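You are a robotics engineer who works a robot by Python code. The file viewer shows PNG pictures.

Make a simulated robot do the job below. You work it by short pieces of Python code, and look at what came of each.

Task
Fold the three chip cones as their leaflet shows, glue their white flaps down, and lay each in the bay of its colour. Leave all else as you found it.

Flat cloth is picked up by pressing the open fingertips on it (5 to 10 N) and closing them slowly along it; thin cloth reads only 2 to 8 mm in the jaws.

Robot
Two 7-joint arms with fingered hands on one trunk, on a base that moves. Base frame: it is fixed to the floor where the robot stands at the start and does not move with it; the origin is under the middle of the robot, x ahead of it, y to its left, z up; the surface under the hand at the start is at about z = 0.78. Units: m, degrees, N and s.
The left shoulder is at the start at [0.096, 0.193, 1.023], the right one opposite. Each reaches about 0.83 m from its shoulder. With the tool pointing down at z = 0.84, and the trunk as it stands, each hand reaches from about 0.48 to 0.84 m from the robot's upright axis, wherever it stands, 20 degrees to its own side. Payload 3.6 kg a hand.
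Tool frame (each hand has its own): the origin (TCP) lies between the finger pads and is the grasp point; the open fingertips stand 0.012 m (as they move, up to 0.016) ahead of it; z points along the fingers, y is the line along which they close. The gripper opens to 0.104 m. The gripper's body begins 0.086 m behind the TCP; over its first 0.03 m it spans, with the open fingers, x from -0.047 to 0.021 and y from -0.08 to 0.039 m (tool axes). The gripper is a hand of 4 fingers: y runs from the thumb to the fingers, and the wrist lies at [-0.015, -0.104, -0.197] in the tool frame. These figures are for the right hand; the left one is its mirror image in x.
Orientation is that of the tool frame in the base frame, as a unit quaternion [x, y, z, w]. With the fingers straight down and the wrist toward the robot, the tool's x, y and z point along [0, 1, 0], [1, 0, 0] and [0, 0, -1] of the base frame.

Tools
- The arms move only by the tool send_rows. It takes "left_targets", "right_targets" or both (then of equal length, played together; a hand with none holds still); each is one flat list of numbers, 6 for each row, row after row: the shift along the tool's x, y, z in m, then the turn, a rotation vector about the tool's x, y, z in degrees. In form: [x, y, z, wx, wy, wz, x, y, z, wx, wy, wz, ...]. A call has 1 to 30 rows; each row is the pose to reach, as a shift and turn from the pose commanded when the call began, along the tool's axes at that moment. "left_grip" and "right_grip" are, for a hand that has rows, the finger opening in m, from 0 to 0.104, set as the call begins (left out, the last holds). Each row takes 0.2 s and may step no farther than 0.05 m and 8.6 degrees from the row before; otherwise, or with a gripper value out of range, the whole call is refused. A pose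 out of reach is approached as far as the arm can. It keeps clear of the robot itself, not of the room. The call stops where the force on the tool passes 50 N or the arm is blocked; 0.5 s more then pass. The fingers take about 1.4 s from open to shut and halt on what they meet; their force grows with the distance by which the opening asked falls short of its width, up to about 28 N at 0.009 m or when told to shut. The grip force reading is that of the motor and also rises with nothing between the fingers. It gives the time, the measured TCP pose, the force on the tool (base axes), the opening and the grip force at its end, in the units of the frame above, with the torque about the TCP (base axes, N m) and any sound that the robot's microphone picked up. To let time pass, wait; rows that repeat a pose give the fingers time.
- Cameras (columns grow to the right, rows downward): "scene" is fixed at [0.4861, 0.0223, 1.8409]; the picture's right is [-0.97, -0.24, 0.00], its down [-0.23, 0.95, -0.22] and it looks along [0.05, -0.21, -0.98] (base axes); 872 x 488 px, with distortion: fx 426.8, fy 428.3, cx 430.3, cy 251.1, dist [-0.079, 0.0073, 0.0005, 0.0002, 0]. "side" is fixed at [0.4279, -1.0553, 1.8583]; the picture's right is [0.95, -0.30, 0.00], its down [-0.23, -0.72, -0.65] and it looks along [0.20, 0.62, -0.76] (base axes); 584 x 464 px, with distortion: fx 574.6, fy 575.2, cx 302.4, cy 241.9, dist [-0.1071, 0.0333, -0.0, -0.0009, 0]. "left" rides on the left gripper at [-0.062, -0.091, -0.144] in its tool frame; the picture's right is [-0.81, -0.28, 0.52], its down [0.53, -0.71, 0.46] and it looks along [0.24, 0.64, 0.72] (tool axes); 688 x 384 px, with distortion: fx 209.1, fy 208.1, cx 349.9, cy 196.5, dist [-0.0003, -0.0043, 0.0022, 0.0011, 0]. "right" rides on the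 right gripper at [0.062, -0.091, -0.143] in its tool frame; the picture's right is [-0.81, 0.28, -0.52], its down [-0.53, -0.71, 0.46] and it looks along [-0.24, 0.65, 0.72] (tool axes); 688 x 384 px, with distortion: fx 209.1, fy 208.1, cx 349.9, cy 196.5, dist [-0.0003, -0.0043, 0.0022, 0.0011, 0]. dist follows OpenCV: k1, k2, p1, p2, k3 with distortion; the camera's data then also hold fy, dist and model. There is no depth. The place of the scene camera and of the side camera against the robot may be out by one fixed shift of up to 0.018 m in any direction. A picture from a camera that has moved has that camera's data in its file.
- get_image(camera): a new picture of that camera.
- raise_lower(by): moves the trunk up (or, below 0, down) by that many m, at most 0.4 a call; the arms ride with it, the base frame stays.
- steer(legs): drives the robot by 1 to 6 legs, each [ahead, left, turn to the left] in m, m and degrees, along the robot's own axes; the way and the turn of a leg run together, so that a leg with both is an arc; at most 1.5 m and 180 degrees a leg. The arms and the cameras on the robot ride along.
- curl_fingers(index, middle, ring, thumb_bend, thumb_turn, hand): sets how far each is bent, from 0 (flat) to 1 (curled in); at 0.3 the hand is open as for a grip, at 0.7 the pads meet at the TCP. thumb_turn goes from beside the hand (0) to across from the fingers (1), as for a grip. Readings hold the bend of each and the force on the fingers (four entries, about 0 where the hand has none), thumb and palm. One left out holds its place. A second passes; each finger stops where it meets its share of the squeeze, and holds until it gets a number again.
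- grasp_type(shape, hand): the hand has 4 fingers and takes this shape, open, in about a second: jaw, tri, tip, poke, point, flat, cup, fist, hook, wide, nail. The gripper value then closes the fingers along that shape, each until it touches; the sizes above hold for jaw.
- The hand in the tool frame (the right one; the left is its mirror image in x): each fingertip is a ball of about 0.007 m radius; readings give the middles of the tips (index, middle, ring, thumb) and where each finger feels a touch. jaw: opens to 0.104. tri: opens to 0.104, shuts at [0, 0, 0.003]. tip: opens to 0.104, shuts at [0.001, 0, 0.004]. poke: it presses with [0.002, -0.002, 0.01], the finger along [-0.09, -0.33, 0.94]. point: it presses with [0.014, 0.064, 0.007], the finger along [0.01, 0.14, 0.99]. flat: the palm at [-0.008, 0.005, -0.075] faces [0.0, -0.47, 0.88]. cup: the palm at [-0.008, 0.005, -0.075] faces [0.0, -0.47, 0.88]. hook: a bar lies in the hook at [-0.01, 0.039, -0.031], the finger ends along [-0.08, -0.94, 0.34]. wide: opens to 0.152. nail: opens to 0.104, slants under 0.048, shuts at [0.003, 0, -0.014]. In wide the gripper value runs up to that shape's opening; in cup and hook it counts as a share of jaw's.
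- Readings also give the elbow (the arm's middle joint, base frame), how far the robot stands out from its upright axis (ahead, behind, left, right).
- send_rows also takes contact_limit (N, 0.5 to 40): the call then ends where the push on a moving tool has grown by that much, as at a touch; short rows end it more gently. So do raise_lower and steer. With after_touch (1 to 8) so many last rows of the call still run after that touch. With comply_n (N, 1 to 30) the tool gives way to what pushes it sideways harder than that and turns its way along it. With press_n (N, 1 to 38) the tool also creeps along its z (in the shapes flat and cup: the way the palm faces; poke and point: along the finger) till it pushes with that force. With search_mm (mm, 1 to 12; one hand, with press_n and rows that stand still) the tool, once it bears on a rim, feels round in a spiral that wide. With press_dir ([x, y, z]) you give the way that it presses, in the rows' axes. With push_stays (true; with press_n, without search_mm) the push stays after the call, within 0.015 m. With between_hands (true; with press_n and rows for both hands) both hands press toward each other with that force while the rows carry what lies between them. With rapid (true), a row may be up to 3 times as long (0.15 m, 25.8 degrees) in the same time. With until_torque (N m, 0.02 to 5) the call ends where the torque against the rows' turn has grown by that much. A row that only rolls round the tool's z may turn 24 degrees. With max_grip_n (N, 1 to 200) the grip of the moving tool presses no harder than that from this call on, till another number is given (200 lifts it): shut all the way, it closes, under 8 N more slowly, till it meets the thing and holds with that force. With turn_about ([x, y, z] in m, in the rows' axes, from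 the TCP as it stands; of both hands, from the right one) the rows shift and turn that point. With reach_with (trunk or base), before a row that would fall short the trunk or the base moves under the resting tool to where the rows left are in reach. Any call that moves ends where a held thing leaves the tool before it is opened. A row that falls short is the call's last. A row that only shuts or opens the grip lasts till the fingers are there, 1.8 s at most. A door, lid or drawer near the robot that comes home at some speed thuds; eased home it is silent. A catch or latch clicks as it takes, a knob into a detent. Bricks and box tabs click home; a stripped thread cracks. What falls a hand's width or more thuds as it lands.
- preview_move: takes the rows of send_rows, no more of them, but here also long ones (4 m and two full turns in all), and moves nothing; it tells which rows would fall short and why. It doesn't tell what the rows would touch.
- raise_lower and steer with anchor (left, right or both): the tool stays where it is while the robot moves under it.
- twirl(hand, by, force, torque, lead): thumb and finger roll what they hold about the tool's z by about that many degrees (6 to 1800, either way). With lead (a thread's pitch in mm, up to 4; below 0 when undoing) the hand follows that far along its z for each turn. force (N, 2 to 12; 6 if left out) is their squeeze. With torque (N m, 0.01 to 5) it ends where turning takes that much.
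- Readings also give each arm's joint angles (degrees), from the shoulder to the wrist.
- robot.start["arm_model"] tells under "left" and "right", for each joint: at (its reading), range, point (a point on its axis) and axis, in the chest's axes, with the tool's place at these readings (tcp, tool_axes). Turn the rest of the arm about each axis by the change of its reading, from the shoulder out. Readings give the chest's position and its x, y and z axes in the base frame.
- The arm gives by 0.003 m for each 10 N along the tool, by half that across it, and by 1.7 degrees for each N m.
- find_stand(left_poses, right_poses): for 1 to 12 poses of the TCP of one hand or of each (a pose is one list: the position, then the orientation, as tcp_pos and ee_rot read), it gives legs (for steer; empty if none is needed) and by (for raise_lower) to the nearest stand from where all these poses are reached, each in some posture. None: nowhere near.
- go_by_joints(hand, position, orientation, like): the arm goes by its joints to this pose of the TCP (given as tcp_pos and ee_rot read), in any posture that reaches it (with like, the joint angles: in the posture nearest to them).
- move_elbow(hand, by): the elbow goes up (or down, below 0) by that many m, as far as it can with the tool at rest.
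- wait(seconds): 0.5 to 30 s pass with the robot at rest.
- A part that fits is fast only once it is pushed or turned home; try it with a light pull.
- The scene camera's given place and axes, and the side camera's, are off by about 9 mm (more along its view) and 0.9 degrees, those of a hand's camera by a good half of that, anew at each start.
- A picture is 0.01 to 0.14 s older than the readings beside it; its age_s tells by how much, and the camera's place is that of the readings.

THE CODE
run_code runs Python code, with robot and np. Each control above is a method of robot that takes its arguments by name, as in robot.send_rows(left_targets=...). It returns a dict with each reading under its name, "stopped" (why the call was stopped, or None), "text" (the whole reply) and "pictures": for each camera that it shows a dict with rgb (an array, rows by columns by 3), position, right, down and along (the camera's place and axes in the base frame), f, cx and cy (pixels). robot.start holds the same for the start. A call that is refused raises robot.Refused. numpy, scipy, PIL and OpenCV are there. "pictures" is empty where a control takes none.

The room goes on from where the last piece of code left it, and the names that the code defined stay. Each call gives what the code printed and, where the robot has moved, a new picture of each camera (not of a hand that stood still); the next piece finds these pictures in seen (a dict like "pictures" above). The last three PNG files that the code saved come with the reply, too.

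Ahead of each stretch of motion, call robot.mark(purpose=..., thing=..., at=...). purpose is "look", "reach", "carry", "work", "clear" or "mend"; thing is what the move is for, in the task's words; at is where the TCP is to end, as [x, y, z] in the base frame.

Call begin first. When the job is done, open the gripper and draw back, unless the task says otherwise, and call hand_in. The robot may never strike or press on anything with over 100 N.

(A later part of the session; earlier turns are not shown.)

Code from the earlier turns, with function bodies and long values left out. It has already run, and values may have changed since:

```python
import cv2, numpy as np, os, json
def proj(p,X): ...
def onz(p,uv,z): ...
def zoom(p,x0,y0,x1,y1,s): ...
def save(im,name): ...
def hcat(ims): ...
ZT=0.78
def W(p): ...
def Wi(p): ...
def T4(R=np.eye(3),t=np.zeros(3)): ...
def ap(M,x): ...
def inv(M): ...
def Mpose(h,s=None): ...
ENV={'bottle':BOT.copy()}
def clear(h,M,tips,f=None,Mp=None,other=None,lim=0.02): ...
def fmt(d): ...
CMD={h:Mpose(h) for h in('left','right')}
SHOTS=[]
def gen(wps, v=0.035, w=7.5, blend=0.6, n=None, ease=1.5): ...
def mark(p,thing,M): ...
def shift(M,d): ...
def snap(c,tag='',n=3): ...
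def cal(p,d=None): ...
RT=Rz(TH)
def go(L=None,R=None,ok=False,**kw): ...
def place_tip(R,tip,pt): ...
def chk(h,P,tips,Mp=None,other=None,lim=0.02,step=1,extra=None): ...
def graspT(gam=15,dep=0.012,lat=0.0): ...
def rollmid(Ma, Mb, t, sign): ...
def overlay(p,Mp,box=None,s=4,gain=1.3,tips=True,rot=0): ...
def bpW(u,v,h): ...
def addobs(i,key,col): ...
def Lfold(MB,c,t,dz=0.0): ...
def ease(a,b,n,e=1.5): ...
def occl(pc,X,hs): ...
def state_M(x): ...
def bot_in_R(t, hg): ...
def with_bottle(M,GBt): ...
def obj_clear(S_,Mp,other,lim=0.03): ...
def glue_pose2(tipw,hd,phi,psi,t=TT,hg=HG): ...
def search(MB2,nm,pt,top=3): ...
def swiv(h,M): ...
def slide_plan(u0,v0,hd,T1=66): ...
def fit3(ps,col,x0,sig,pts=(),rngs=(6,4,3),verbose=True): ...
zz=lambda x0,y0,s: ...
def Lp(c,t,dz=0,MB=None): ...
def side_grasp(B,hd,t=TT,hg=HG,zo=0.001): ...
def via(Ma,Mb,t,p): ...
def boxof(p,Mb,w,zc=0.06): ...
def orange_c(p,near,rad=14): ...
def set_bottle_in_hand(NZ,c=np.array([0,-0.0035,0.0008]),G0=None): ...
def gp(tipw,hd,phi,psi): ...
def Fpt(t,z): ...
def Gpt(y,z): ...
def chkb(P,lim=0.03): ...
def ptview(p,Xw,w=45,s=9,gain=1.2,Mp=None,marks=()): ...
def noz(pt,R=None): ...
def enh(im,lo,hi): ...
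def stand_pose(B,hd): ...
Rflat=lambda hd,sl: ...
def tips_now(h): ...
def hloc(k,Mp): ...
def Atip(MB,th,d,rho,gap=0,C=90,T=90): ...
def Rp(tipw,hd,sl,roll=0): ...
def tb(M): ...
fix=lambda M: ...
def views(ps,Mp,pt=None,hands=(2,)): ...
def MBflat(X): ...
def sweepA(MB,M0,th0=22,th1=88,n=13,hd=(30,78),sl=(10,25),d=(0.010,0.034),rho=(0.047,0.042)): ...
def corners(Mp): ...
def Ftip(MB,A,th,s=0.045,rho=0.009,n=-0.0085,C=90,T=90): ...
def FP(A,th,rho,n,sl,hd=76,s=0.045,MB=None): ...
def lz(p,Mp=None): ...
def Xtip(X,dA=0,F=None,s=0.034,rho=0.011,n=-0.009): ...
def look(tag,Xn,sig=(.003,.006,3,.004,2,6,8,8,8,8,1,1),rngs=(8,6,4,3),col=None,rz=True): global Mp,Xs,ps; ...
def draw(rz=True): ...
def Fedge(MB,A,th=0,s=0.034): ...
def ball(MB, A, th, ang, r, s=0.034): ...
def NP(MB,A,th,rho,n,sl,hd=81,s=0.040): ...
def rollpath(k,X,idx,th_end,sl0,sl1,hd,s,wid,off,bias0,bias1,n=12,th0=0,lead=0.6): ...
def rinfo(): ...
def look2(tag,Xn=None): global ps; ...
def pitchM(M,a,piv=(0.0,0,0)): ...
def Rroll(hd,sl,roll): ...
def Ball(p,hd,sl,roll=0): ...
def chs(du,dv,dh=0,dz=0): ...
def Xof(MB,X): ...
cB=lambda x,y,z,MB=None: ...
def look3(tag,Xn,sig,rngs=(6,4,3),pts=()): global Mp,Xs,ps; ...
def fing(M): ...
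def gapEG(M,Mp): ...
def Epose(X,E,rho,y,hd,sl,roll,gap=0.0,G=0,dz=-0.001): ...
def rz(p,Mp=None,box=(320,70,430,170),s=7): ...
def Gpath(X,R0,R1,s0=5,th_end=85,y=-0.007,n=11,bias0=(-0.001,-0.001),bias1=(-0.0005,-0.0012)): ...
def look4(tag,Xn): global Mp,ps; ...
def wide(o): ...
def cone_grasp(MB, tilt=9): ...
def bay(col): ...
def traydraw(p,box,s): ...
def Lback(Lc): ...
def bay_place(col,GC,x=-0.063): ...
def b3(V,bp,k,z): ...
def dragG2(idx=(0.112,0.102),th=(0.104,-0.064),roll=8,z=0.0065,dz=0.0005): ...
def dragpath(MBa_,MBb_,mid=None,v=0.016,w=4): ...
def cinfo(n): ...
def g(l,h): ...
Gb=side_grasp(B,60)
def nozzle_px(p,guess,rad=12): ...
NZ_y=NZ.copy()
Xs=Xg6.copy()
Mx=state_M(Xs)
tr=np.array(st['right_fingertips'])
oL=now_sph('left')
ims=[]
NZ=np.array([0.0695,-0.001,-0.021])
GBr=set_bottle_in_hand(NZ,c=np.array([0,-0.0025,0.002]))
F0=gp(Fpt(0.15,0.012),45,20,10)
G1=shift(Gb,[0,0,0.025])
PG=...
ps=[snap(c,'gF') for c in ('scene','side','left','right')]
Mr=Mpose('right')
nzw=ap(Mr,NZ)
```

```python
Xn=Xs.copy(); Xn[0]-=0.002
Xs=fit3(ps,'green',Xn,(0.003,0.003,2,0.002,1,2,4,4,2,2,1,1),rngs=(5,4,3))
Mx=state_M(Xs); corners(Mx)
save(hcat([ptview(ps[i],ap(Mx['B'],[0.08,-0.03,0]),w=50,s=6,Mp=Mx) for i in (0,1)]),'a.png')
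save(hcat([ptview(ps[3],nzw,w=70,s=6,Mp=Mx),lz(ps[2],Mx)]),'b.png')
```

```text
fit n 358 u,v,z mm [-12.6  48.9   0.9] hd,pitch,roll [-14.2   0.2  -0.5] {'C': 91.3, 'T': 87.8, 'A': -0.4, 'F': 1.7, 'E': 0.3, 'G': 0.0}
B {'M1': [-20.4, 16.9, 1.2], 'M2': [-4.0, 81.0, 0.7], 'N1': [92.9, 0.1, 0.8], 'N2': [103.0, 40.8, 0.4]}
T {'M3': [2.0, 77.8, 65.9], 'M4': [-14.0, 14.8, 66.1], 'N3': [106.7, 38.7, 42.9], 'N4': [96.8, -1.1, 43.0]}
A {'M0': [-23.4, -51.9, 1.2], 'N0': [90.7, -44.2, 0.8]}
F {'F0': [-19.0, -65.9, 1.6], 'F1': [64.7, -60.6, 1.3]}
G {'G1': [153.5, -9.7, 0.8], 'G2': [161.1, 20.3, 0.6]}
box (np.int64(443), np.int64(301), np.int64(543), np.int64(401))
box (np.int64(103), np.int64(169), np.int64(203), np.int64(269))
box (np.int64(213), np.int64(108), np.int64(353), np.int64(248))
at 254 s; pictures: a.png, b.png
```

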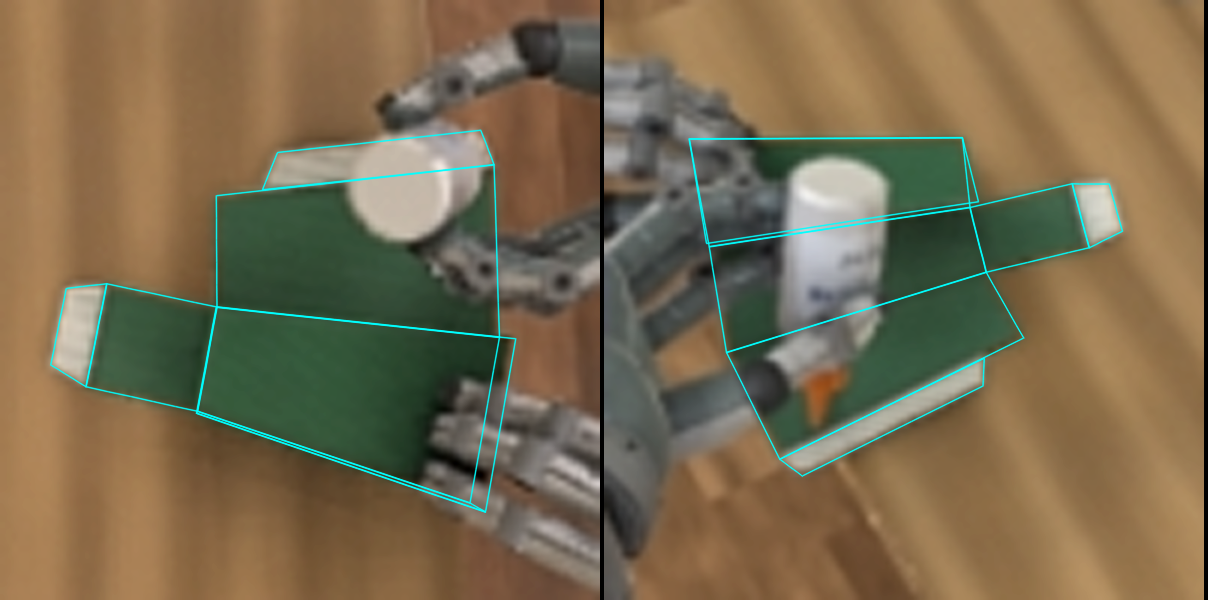

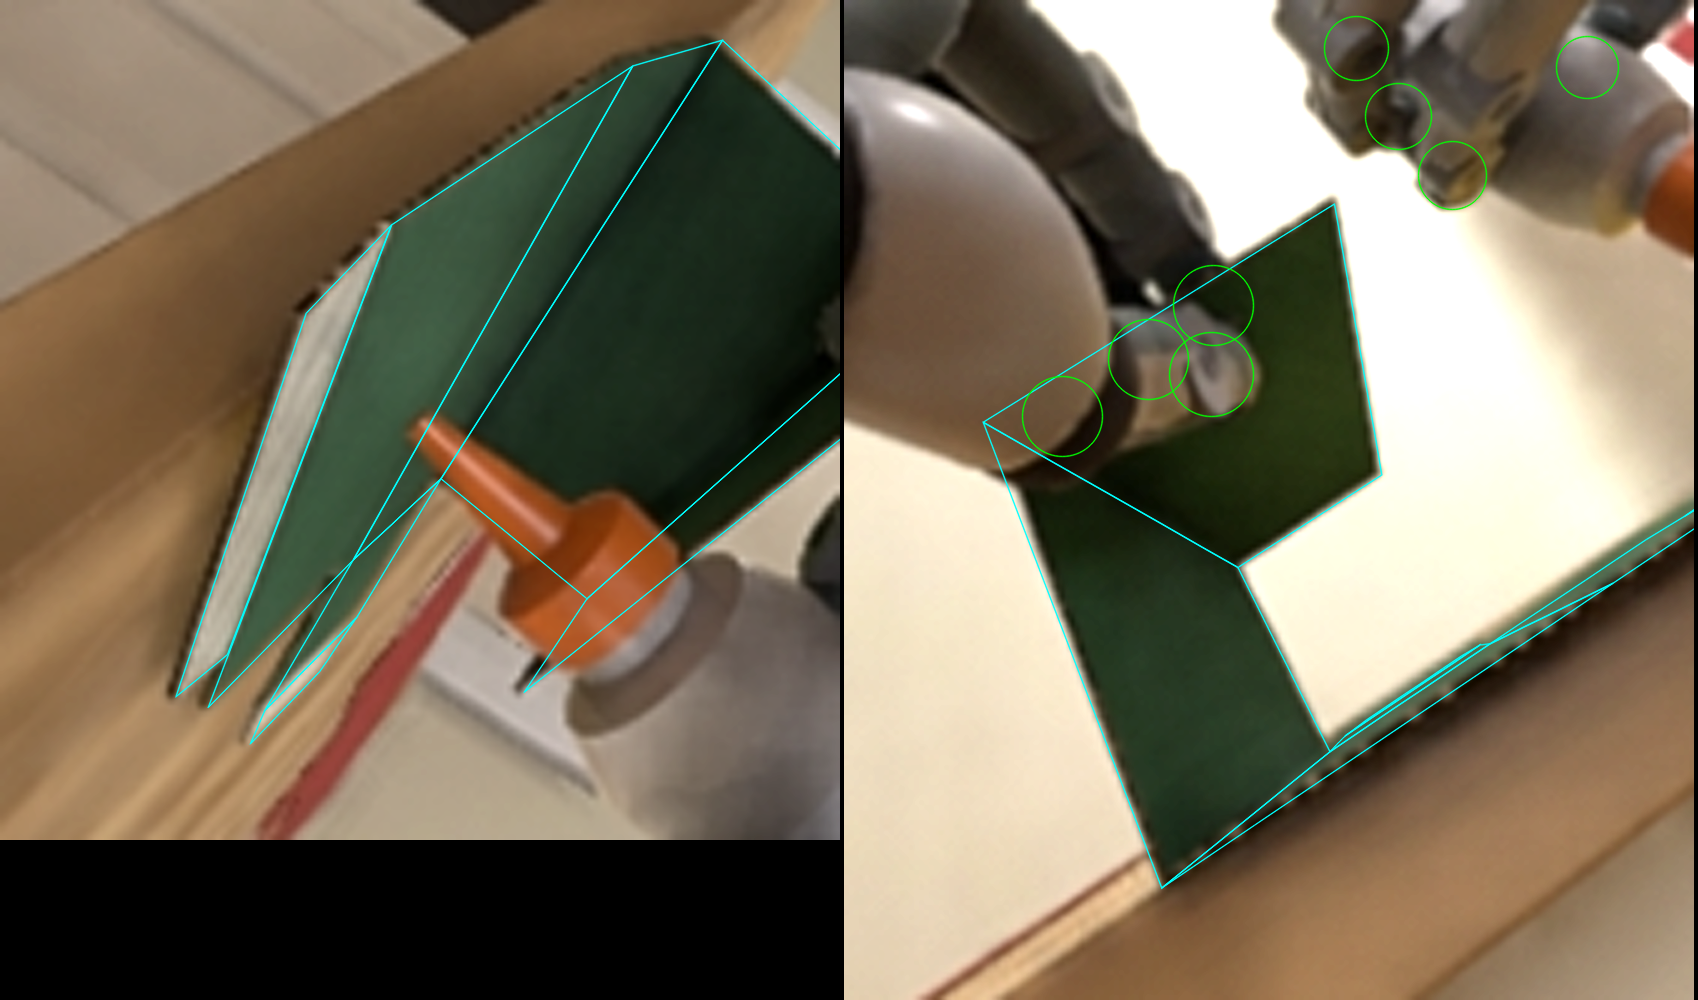

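```python
dv=RT@np.array([0,-0.001,0])
Fl=[shift(gp(Fpt(t,0.002),45,20,10),dv) for t in ease(0.15,0.88,16,1.0)]
Fs=shift(gp(Fpt(0.15,0.002),45,20,10),dv)
P1=gen([CMD['right'],Fs],n=3)+Fl
chk('right',P1,tr,Mp=Mx,other=oL,lim=0.03,step=3); chkb(P1)
G0=gp(Gpt(-0.011,0.012),35,27,16)
Fe=Fl[-1]
P2=gen([Fe,shift(Fe,[0,0,0.015]),via(Fe,G0,0.55,(Wi(Fe[:3,3])*0.35+Wi(G0[:3,3])*0.65+[0.012,-0.018,0.014])),G0],v=0.022,w=6)
print(len(P2)); chk('right',P2,tr,Mp=Mx,other=oL,lim=0.03); chkb(P2)
print([(Wi(ap(m,NZ))*1e3).round(0).tolist() for m in P2])
```

```text
right 19 rows margin 24 maxstep 2 (array([111.,  39., -97., 120., -19., -44.,   3.]), array([109.,  36., -92., 106., -18., -32.,   3.]))
    T:8(idx3@18) other:26(mid3/idx7@9)
    bottle table:18(b@18) T:29(b@18)
8
right 8 rows margin 38 maxstep 6 (array([113.,  36., -96., 106., -19., -33.,   7.]), array([121.,  17., -99.,  75.,   1., -27.,   6.]))
    T:12(idx3@0) C:23(palm@7)
    bottle table:25(b@0) T:29(b@2)
[[58.0, -55.0, 10.0], [69.0, -52.0, 19.0], [87.0, -49.0, 20.0], [106.0, -45.0, 21.0], [123.0, -39.0, 21.0], [135.0, -26.0, 19.0], [144.0, -9.0, 14.0], [147.0, -3.0, 13.0]]
at 254 s; pictures: none, as the robot has not moved
```

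```python
tt=ease(0,1,16,1.0)
Fl=[shift(gp(Fpt(0.15+0.73*t,0.002),44-7*t,20,10),dv) for t in tt]
Fs=shift(gp(Fpt(0.15,0.002),44,20,10),dv)
P1=gen([CMD['right'],Fs],n=3)+Fl
chk('right',P1,tr,Mp=Mx,other=oL,lim=0.03,step=2); chkb(P1)
```

```text
right 19 rows margin 24 maxstep 2 (array([111.,  38., -97., 120., -19., -45.,   3.]), array([109.,  32., -93., 107., -17., -45.,   2.]))
    T:7(idx3@18) other:26(mid3/idx7@8)
    bottle table:18(b@18)
at 254 s; pictures: none, as the robot has not moved
```

```python
out=[]
for hd in (35,45,55):
  for phi in (12,20,28):
    for psi in (-10,0,10,20):
        M=gp(Fpt(0.88,0.002),hd,phi,psi)
        d=clear('right',M,tr,Mp=Mx,other=oL,lim=0.04)
        ax=(M@GBr)[:3,2]
        out.append((hd,phi,psi,round(float(np.degrees(np.arccos(-ax[2])))),fmt(d)))
for o in out: print(o)
```

```text
(35, 12, -10, 16, 'table:24(palm) B:29(palm) T:-7(mid2) A:22(palm) F:29(palm) other:9(ring1/idx6)')
(35, 12, 0, 12, 'table:36(palm) T:2(idx3) A:34(palm) F:37(palm) other:21(mid1/idx7)')
(35, 12, 10, 16, 'T:10(idx3) other:33(palm/idx7)')
(35, 12, 20, 23, 'T:21(idx3)')
(35, 20, -10, 22, 'table:27(palm) B:28(idx0) C:34(mid4) T:-9(mid1) A:25(palm) F:38(palm) other:2(palm/idx6)')
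(35, 20, 0, 20, 'table:39(palm) T:-3(idx3) A:37(palm) other:16(palm/idx6)')
(35, 20, 10, 22, 'T:5(idx3) other:29(palm/idx7)')
(35, 20, 20, 28, 'T:16(idx3)')
(35, 28, -10, 30, 'table:29(palm) B:28(idx1) C:27(mid4) T:-14(palm) A:27(palm) other:-5(palm/idx7)')
(35, 28, 0, 28, 'table:40(idx3) B:38(idx3) C:35(mid4) T:-6(idx4) A:38(idx3) other:12(palm/idx7)')
(35, 28, 10, 30, 'T:0(idx3) other:27(palm/idx7)')
(35, 28, 20, 34, 'T:11(idx3) other:38(palm/idx7)')
(45, 12, -10, 16, 'table:25(palm) B:34(idx1) T:-4(mid3) A:22(palm) F:26(palm) other:14(ring3/idx7)')
(45, 12, 0, 12, 'table:36(palm) T:6(idx4) A:34(palm) F:36(palm) other:25(mid2/idx7)')
(45, 12, 10, 16, 'table:38(cam) T:14(idx3) other:38(mid2/idx7)')
(45, 12, 20, 23, 'table:37(cam) T:23(idx3)')
(45, 20, -10, 22, 'table:27(palm) B:32(idx2) T:-8(mid2) A:25(palm) F:34(palm) other:9(ring2/idx7)')
(45, 20, 0, 20, 'table:39(palm) T:0(idx4) A:37(palm) other:21(mid1/idx7)')
(45, 20, 10, 22, 'T:8(idx3) other:34(mid1/idx7)')
(45, 20, 20, 28, 'table:37(cam) T:17(idx4)')
(45, 28, -10, 30, 'table:29(palm) B:28(idx3) C:32(mid4) T:-8(mid3) A:27(palm) other:3(ring1/idx7)')
(45, 28, 0, 28, 'table:40(idx3) B:38(idx3) C:38(mid4) T:-3(idx4) A:38(idx3) other:17(mid1/idx7)')
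(45, 28, 10, 30, 'T:1(idx4) other:31(mid1/idx7)')
(45, 28, 20, 34, 'T:10(idx4)')
(55, 12, -10, 16, 'table:18(cam) B:38(idx3) T:3(mid4) A:22(palm) F:25(palm) other:20(mid3/idx7)')
(55, 12, 0, 12, 'table:18(cam) T:11(idx4) A:34(palm) F:35(palm) other:27(mid3/idx7)')
(55, 12, 10, 16, 'table:17(cam) T:17(idx4) other:40(mid3/idx7)')
(55, 12, 20, 23, 'table:17(cam) T:24(idx4)')
(55, 20, -10, 22, 'table:28(cam) B:34(idx3) T:-6(mid3) A:25(palm) F:31(palm) other:12(ring3/idx7)')
(55, 20, 0, 20, 'table:26(cam) T:4(idx4) A:37(palm) other:22(mid3/idx7)')
(55, 20, 10, 22, 'table:23(cam) T:10(idx4) other:35(mid3/idx7)')
(55, 20, 20, 28, 'table:20(cam) T:17(idx4)')
(55, 28, -10, 30, 'table:29(idx0) B:29(idx3) C:40(mid4) T:-8(mid4) A:27(palm) F:36(palm) other:4(ring3/idx7)')
(55, 28, 0, 28, 'table:39(cam) B:39(idx3) T:-1(idx5) A:38(idx3) other:18(mid2/idx7)')
(55, 28, 10, 30, 'table:36(cam) T:2(idx4) other:30(mid2/idx7)')
(55, 28, 20, 34, 'table:32(cam) T:9(idx4)')
at 254 s; pictures: none, as the robot has not moved
```

```python
Fl=[shift(gp(Fpt(0.15+0.73*t,0.002),45,20-3*t,10+6*t),dv) for t in tt]
Fs=shift(gp(Fpt(0.15,0.002),45,20,10),dv)
P1=gen([CMD['right'],Fs],n=3)+Fl
chk('right',P1,tr,Mp=Mx,other=oL,lim=0.03,step=2); chkb(P1)
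mark('work','glue on the long white flap',P1[-1])
r=go(R=P1)
ps=[snap(c,'gF2') for c in ('scene','side','left','right')]
Mr=Mpose('right'); nzw=ap(Mr,NZ); print((Wi(nzw)*1e3).round(1),(Wi(Fpt(0.88,0))*1e3).round(1))
c_=Fpt(0.5,0)
save(hcat([ptview(ps[i],c_,w=35,s=10) for i in (0,1)]),'a.png')
save(hcat([ptview(ps[3],c_,w=70,s=6,Mp=Mx),ptview(ps[3],c_,w=70,s=6)]),'b.png')
```

```text
right 19 rows margin 24 maxstep 2 (array([111.,  39., -97., 120., -19., -44.,   3.]), array([107.,  37., -90., 105., -26., -31.,  14.]))
    T:16(idx4@14) other:30(mid3/idx6@6)
    bottle table:18(b@18)
t 258.7 stopped: None
 right: uvz [ 84.7 -50.8  71.4] err [0.5 0.4 0.7] 0.4deg F [ 0.1 -0.4 -1.2] open 0.0317 grip 6.8 ff [3.3, 2.4, 1.4, 0.0, 7.1, 0.0] q [106, 37, -90, 105, -26, -31, 13] el [-187. -454.  146.]
  left_touch: [[-0.0052, 0.0026, 0.0027], [0.009, -0.0014, 0.0034], [0.0256, -0.0045, -0.0006], [0.0017, -0.0006, 0.0021]] | right_touch: [[0.0045, 0.0161, 0.0031], [-0.0113, 0.0154, 0.0033], [-0.026, 0.015, 0.0025], [-0.0002, -0.0208, 0.0029]] | right joints allow a turn about the tool's z of: [220.0, -170.0]
[ 58.5 -54.1   3.8] [ 57.5 -53.9   1.1]
box (np.int64(470), np.int64(291), np.int64(540), np.int64(361))
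box (np.int64(114), np.int64(203), np.int64(184), np.int64(273))
box (np.int64(222), np.int64(68), np.int64(362), np.int64(208))
box (np.int64(222), np.int64(68), np.int64(362), np.int64(208))
at 259 s; pictures: scene, right, side, a.png, b.png
```

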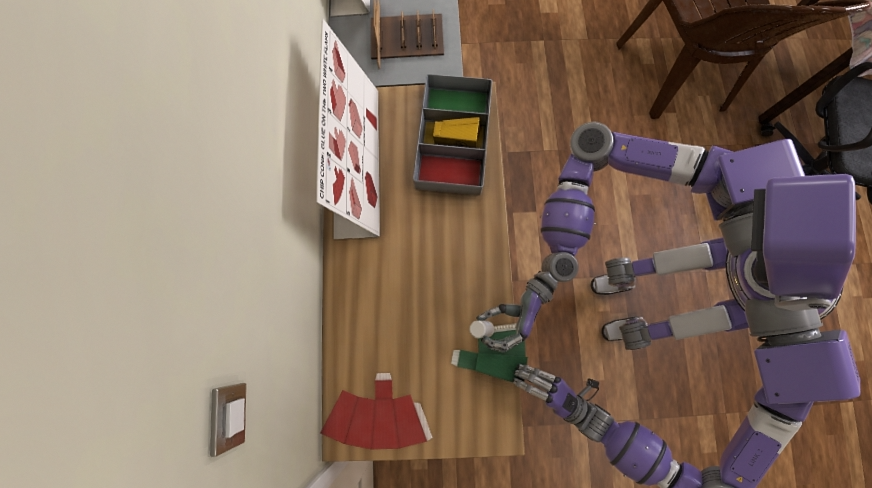

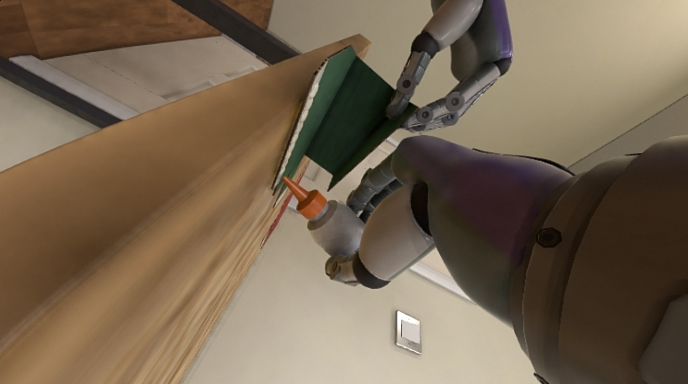

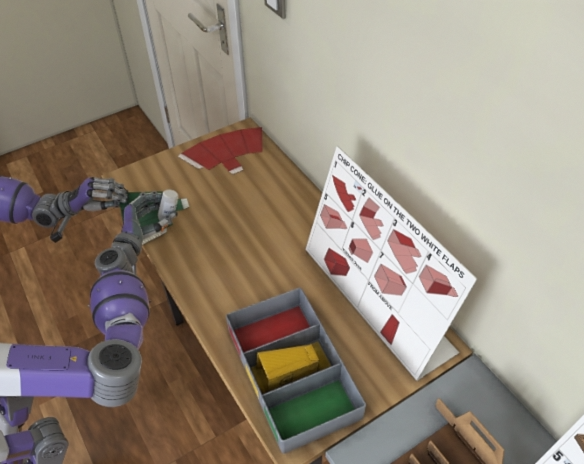

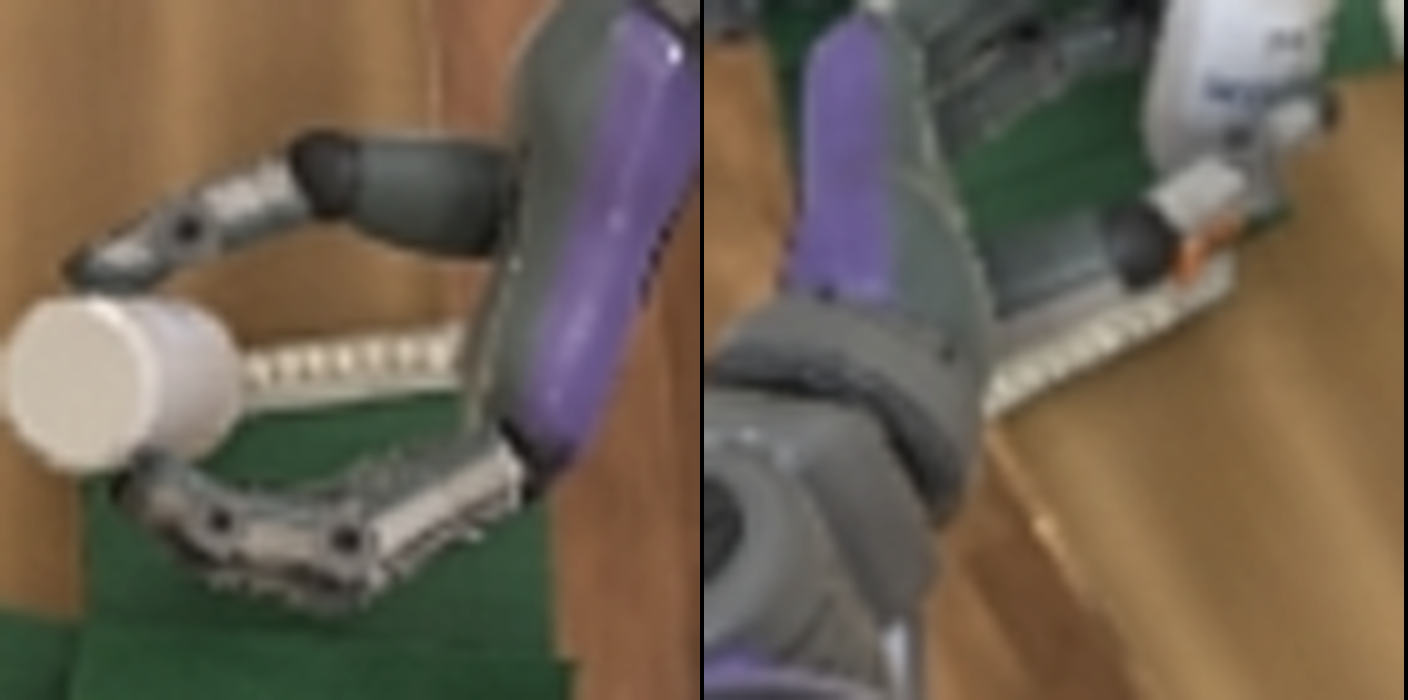

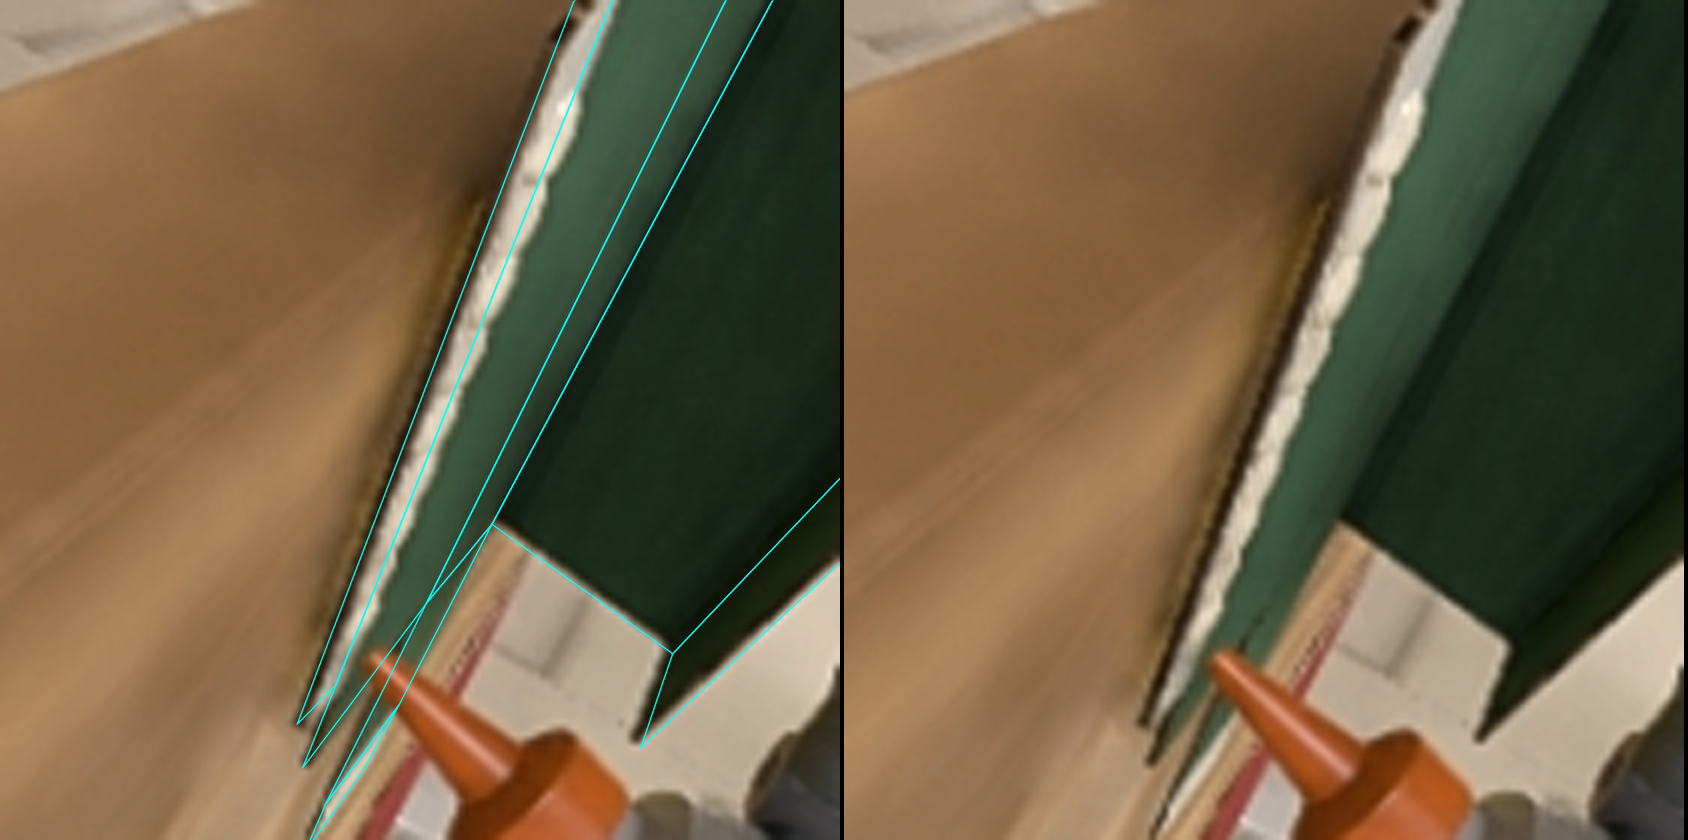

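```python
Fe=CMD['right']
Gs=gp(Gpt(-0.011,0.002),35,27,16); G0=shift(Gs,[0,0,0.010])
P2=gen([Fe,shift(Fe,[0,0,0.015]),via(Fe,G0,0.55,(Wi(Fe[:3,3])*0.35+Wi(G0[:3,3])*0.65+[0.012,-0.018,0.014])),G0,Gs],v=0.02,w=6)
Gl=[gp(Gpt(y,0.002),35,27,16) for y in ease(-0.011,0.011,7,1.0)]
P2=P2+Gl
print(len(P2)); chk('right',P2,tr,Mp=Mx,other=oL,lim=0.03); chkb(P2)
print([(Wi(ap(m,NZ))*1e3).round(0).tolist() for m in P2])
mark('work','glue on the small white flap',P2[-1])
r=go(R=P2)
ps=[snap(c,'gG') for c in ('scene','side','left','right')]
Mr=Mpose('right'); nzw=ap(Mr,NZ); print((Wi(nzw)*1e3).round(1),(Wi(Gpt(0.011,0))*1e3).round(1))
c_=Gpt(0,0)
save(hcat([ptview(ps[i],c_,w=35,s=10) for i in (0,1)]),'a.png')
save(hcat([ptview(ps[3],c_,w=40,s=10,Mp=Mx),ptview(ps[3],c_,w=40,s=10)]),'b.png')
```

```text
16
right 16 rows margin 35 maxstep 5 (array([108.,  37., -91., 106., -25., -32.,  14.]), array([ 120.,   12., -100.,   69.,   -0.,  -26.,    8.]))
    T:13(palm@8) table:26(cam@13) C:13(palm@11) F:26(cam@15)
    bottle table:16(b@15)
[[58.0, -55.0, 10.0], [67.0, -53.0, 19.0], [85.0, -49.0, 20.0], [103.0, -45.0, 21.0], [119.0, -40.0, 22.0], [132.0, -30.0, 20.0], [141.0, -16.0, 16.0], [147.0, -3.0, 9.0], [147.0, -3.0, 3.0], [147.0, -2.0, 3.0], [148.0, 2.0, 3.0], [149.0, 6.0, 3.0], [150.0, 9.0, 3.0], [151.0, 13.0, 3.0], [152.0, 16.0, 3.0], [152.0, 18.0, 3.0]]
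t 262.4 stopped: None
 right: uvz [188.1  23.8  64.9] err [ 0.1 -1.  -0.6] 0.5deg F [-0.2  0.3 -0.8] open 0.0317 grip 7.2 ff [3.3, 2.4, 1.3, 0.1, 7.1, 0.0] q [119, 12, -99, 69, -1, -26, 8] el [-145. -322.  194.]
  left_touch: [[-0.0043, 0.0015, 0.0037], [0.0088, -0.0008, 0.0029], [0.0255, -0.0046, -0.0012], [0.0012, -0.0005, 0.0032]] | right_touch: [[0.005, 0.0161, 0.003], [-0.0115, 0.0161, 0.0038], [-0.0258, 0.0146, 0.0026], [0.0009, -0.02, 0.0025]] | right joints allow a turn about the tool's z of: [90.0, -30.0]
[152.9  17.5   1.7] [152.4  17.9   0.6]
box (np.int64(420), np.int64(320), np.int64(490), np.int64(390))
box (np.int64(149), np.int64(168), np.int64(219), np.int64(238))
box (np.int64(227), np.int64(142), np.int64(307), np.int64(222))
box (np.int64(227), np.int64(142), np.int64(307), np.int64(222))
at 262 s; pictures: scene, right, side, a.png, b.png
```

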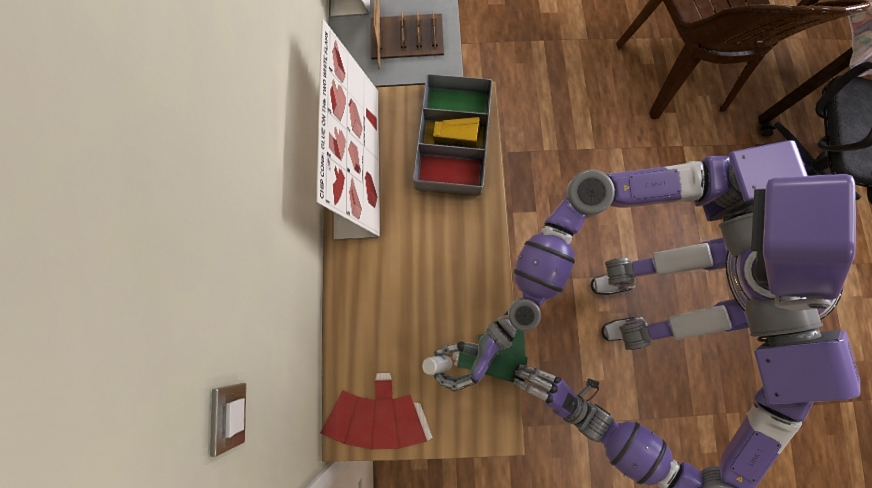

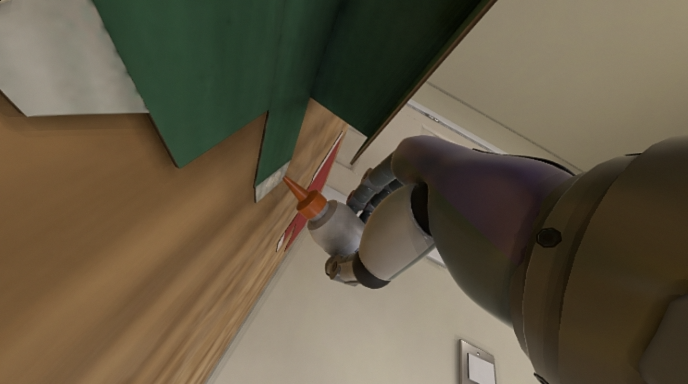

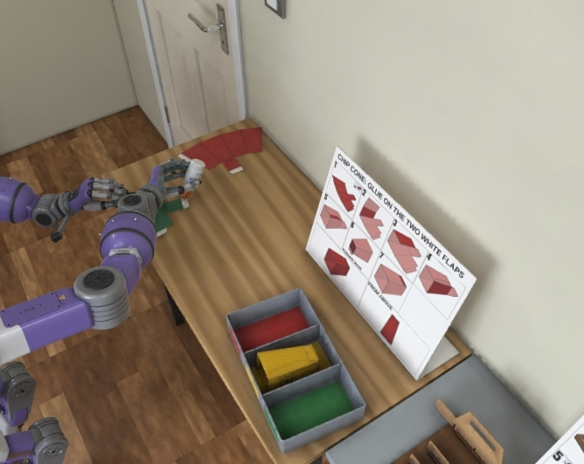

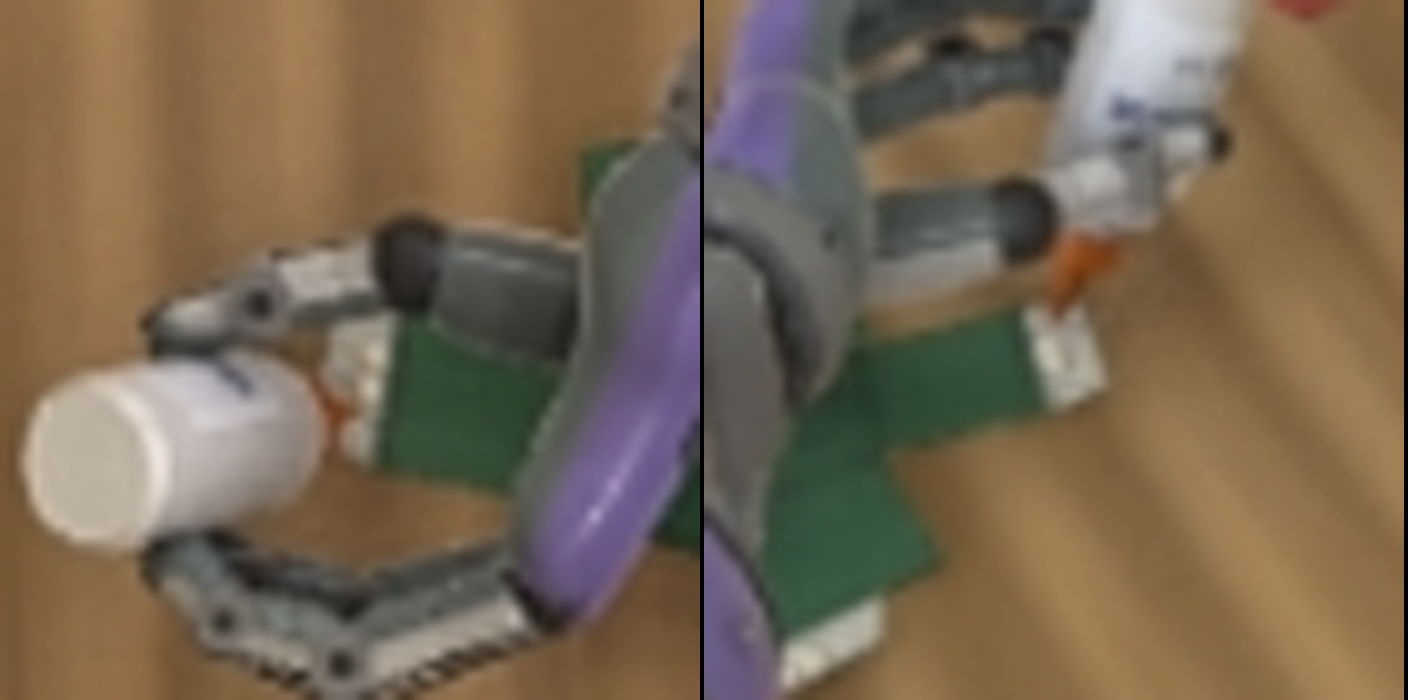

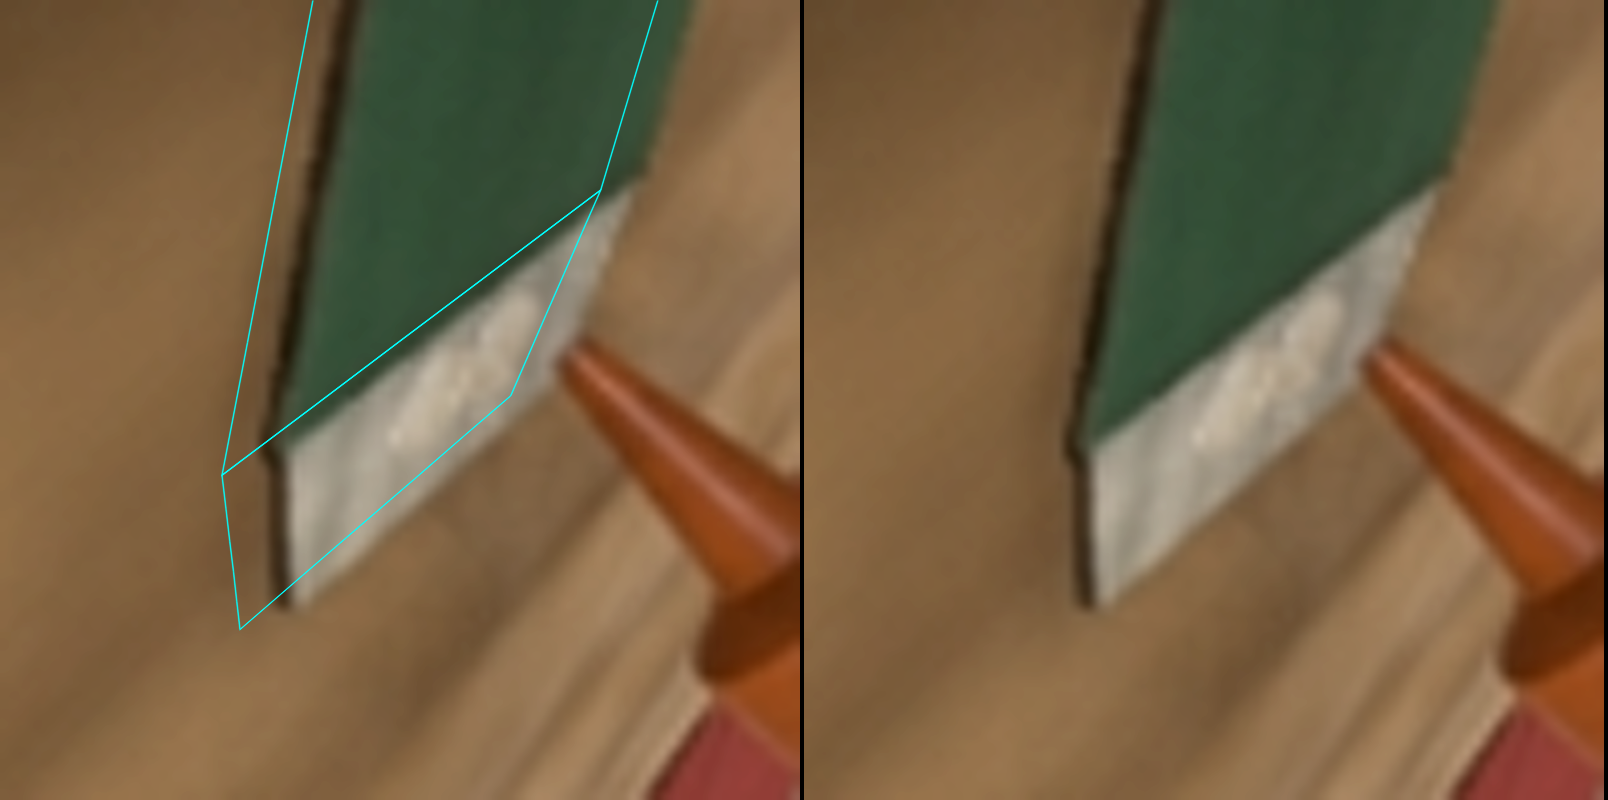

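```python
py=SHOTS[57]; pg=ps[3]
print([(i,s['tag'],s['cam']) for i,s in enumerate(SHOTS) if 55<=i<=66])
a=np.clip(zoom(py,235,145,315,225,9)*1.3,0,255).astype(np.uint8); b=np.clip(zoom(pg,235,145,315,225,9)*1.3,0,255).astype(np.uint8)
save(hcat([a,b]),'a.png')
ims=[]
for s in SHOTS[55:70]:
    if s['cam']=='scene': ims.append(np.clip(zoom(s,440,335,480,375,10),0,255).astype(np.uint8))
ims=ims[:3]+[np.clip(zoom(ps[0],440,335,480,375,10),0,255).astype(np.uint8)]
save(hcat(ims),'b.png')
```

```text
[(55, 'over G', 'left'), (56, 'over G', 'scene'), (57, 'G glued', 'right'), (58, 'bottle upright', 'right'), (59, 'bottle upright', 'left'), (60, 'flat', 'left'), (61, 'flat', 'right'), (62, 'flat', 'scene'), (63, 'under A', 'right'), (64, 'under A', 'left'), (65, 'now', 'scene'), (66, 'now', 'side')]
at 262 s; pictures: a.png, b.png
```

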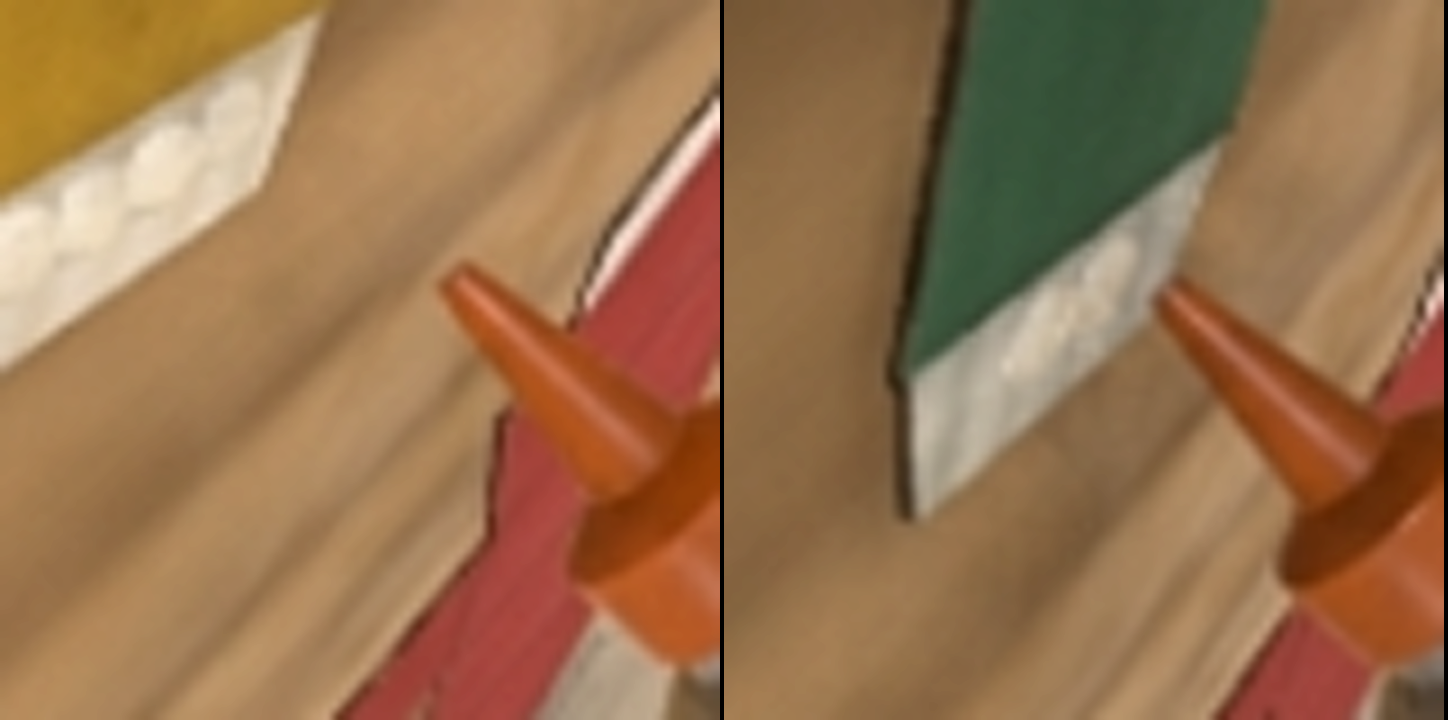

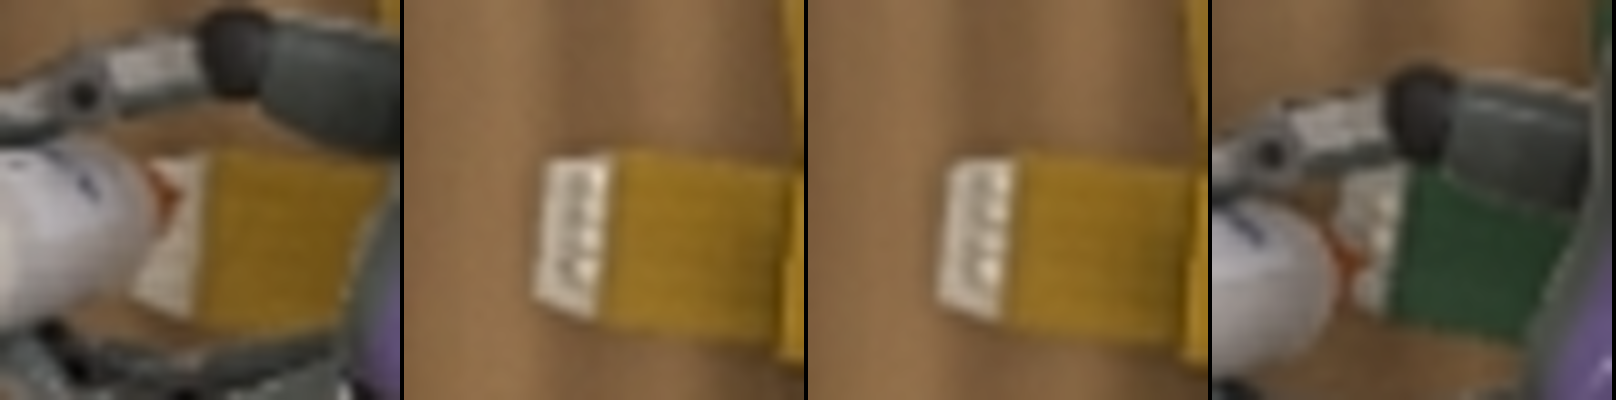

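```python
Xn=Xs.copy(); Xn[2]+=1
Xs=fit3(ps,'green',Xn,(0.003,0.003,2,0.002,1,2,4,4,2,2,1,1),rngs=(6,4,3))
Mx=state_M(Xs); corners(Mx)
save(hcat([ptview(ps[3],c_,w=40,s=10,Mp=Mx),ptview(ps[0],c_,w=40,s=10,Mp=Mx)]),'b.png')
print('nozzle in G',(ap(inv(Mx['G']),nzw)*1e3).round(1))
# bead centres from the right picture
for uv in ((227+43.5,142+41),(227+51,142+32.5)):
    X=onz(cal(ps[3]),np.array(uv),ZT+0.0025); print((ap(inv(Mx['G']),X)*1e3).round(1))
```

```text
fit n 329 u,v,z mm [-11.8  48.8   1.3] hd,pitch,roll [-13.4  -0.3   0.4] {'C': 89.3, 'T': 87.8, 'A': 1.8, 'F': 0.9, 'E': -0.5, 'G': 0.1}
B {'M1': [-19.1, 16.7, 1.1], 'M2': [-3.6, 81.0, 1.6], 'N1': [94.4, 1.5, 1.7], 'N2': [103.9, 42.3, 2.0]}
T {'M3': [2.4, 79.1, 66.9], 'M4': [-12.7, 15.9, 68.2], 'N3': [107.7, 41.1, 44.6], 'N4': [98.4, 1.2, 45.4]}
A {'M0': [-21.2, -52.1, 2.7], 'N0': [92.8, -42.9, 2.8]}
F {'F0': [-16.6, -66.1, 3.3], 'F1': [67.1, -59.6, 3.3]}
G {'G1': [155.1, -7.5, 1.5], 'G2': [162.3, 22.6, 1.8]}
box (np.int64(227), np.int64(142), np.int64(307), np.int64(222))
box (np.int64(415), np.int64(315), np.int64(495), np.int64(395))
nozzle in G [167.4   7.8  -0. ]
[[166.1  -2.8   0.9]]
[[163.6   5.2   0.8]]
at 262 s; pictures: b.png
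```

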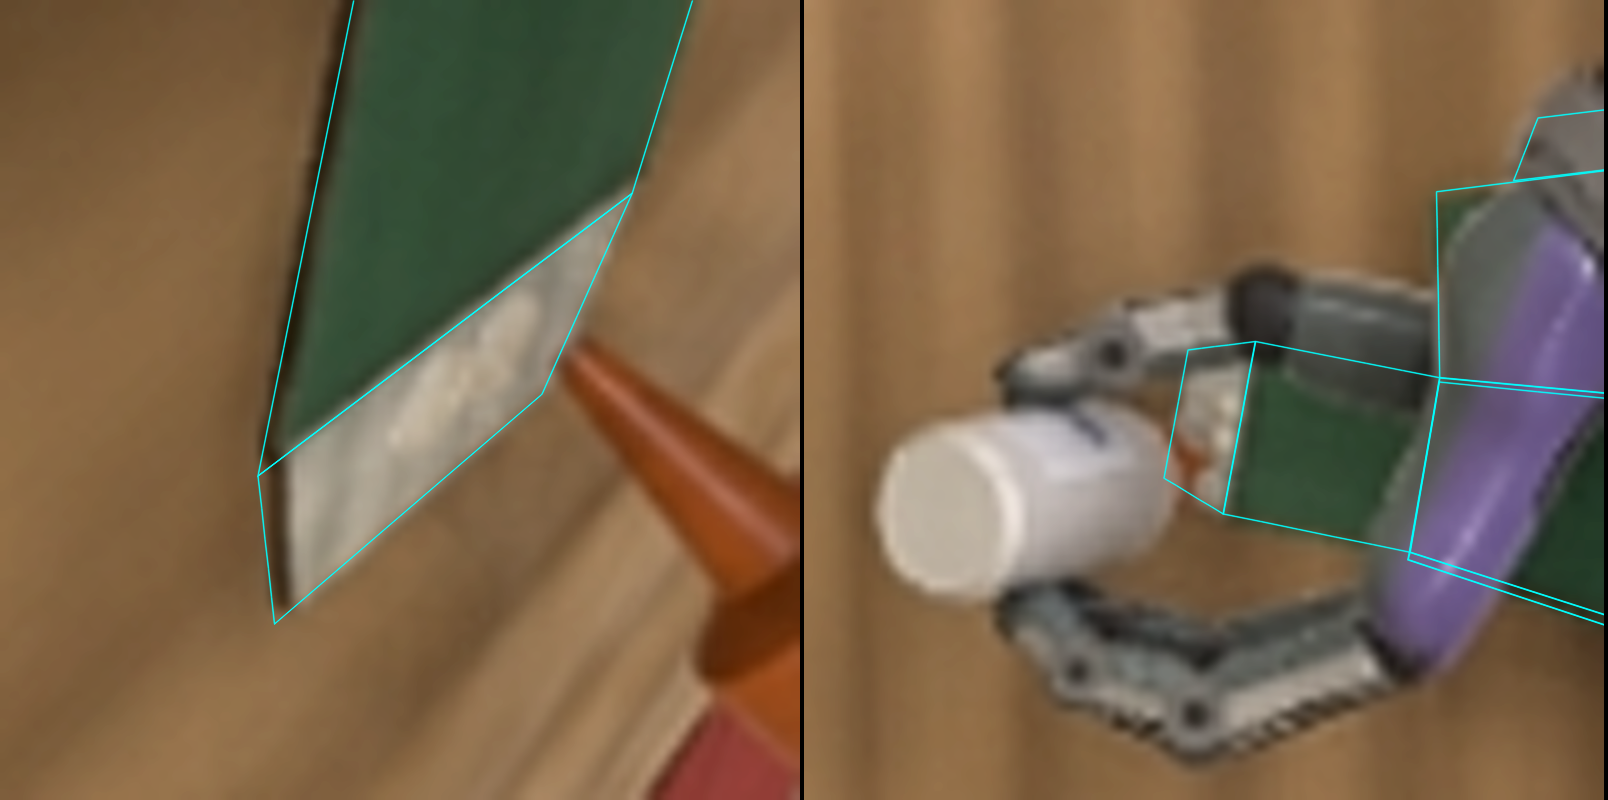

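```python
ys=[0.011,0.0135,0.0135]+list(ease(0.0135,-0.0135,7,1.0))+[-0.0135]
Gl=[shift(gp(Gpt(y,0.0018),35,27,16),RT@np.array([-0.001,0.0005,0])) for y in ys]
chk('right',Gl,tr,Mp=Mx,other=oL,lim=0.03,step=2)
mark('work','glue on the small white flap',Gl[-1])
r=go(R=Gl)
ps=[snap(c,'gG2') for c in ('scene','side','left','right')]
Mr=Mpose('right'); nzw=ap(Mr,NZ); print('nozzle in G',(ap(inv(Mx['G']),nzw)*1e3).round(1))
save(hcat([ptview(ps[3],c_,w=40,s=10),ptview(ps[1],c_,w=40,s=10)]),'b.png')
```

```text
right 11 rows margin 34 maxstep 1 (array([ 120.,   12., -100.,   69.,   -0.,  -26.,    8.]), array([ 121.,   16., -101.,   75.,   -2.,  -27.,   10.]))
    table:27(cam@6) C:12(palm@6) T:11(palm@10) F:24(cam@2) A:29(cam@2)
t 264.8 stopped: None
 right: uvz [183.9   3.   66.1] err [ 1.5 -0.3 -0.2] 0.5deg F [-0.9 -0.8 -0.1] open 0.0317 grip 7.3 ff [3.3, 2.3, 1.2, 0.0, 7.2, 0.0] q [120, 16, -101, 74, -2, -27, 10] el [-144. -345.  200.]
  left_touch: [[-0.0044, 0.0017, 0.0033], [0.0087, -0.0005, 0.0028], [0.0268, -0.0043, 0.0], [0.0012, -0.0011, 0.0028]] | right_touch: [[0.0047, 0.0162, 0.0027], [-0.0113, 0.0158, 0.0044], [-0.0264, 0.0139, 0.0022], [0.0004, -0.0218, 0.0033]] | right joints allow a turn about the tool's z of: [110.0, -40.0]
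nozzle in G [168.2 -13.3   1.3]
box (np.int64(246), np.int64(129), np.int64(326), np.int64(209))
box (np.int64(144), np.int64(163), np.int64(224), np.int64(243))
at 265 s; pictures: scene, right, side, b.png
```

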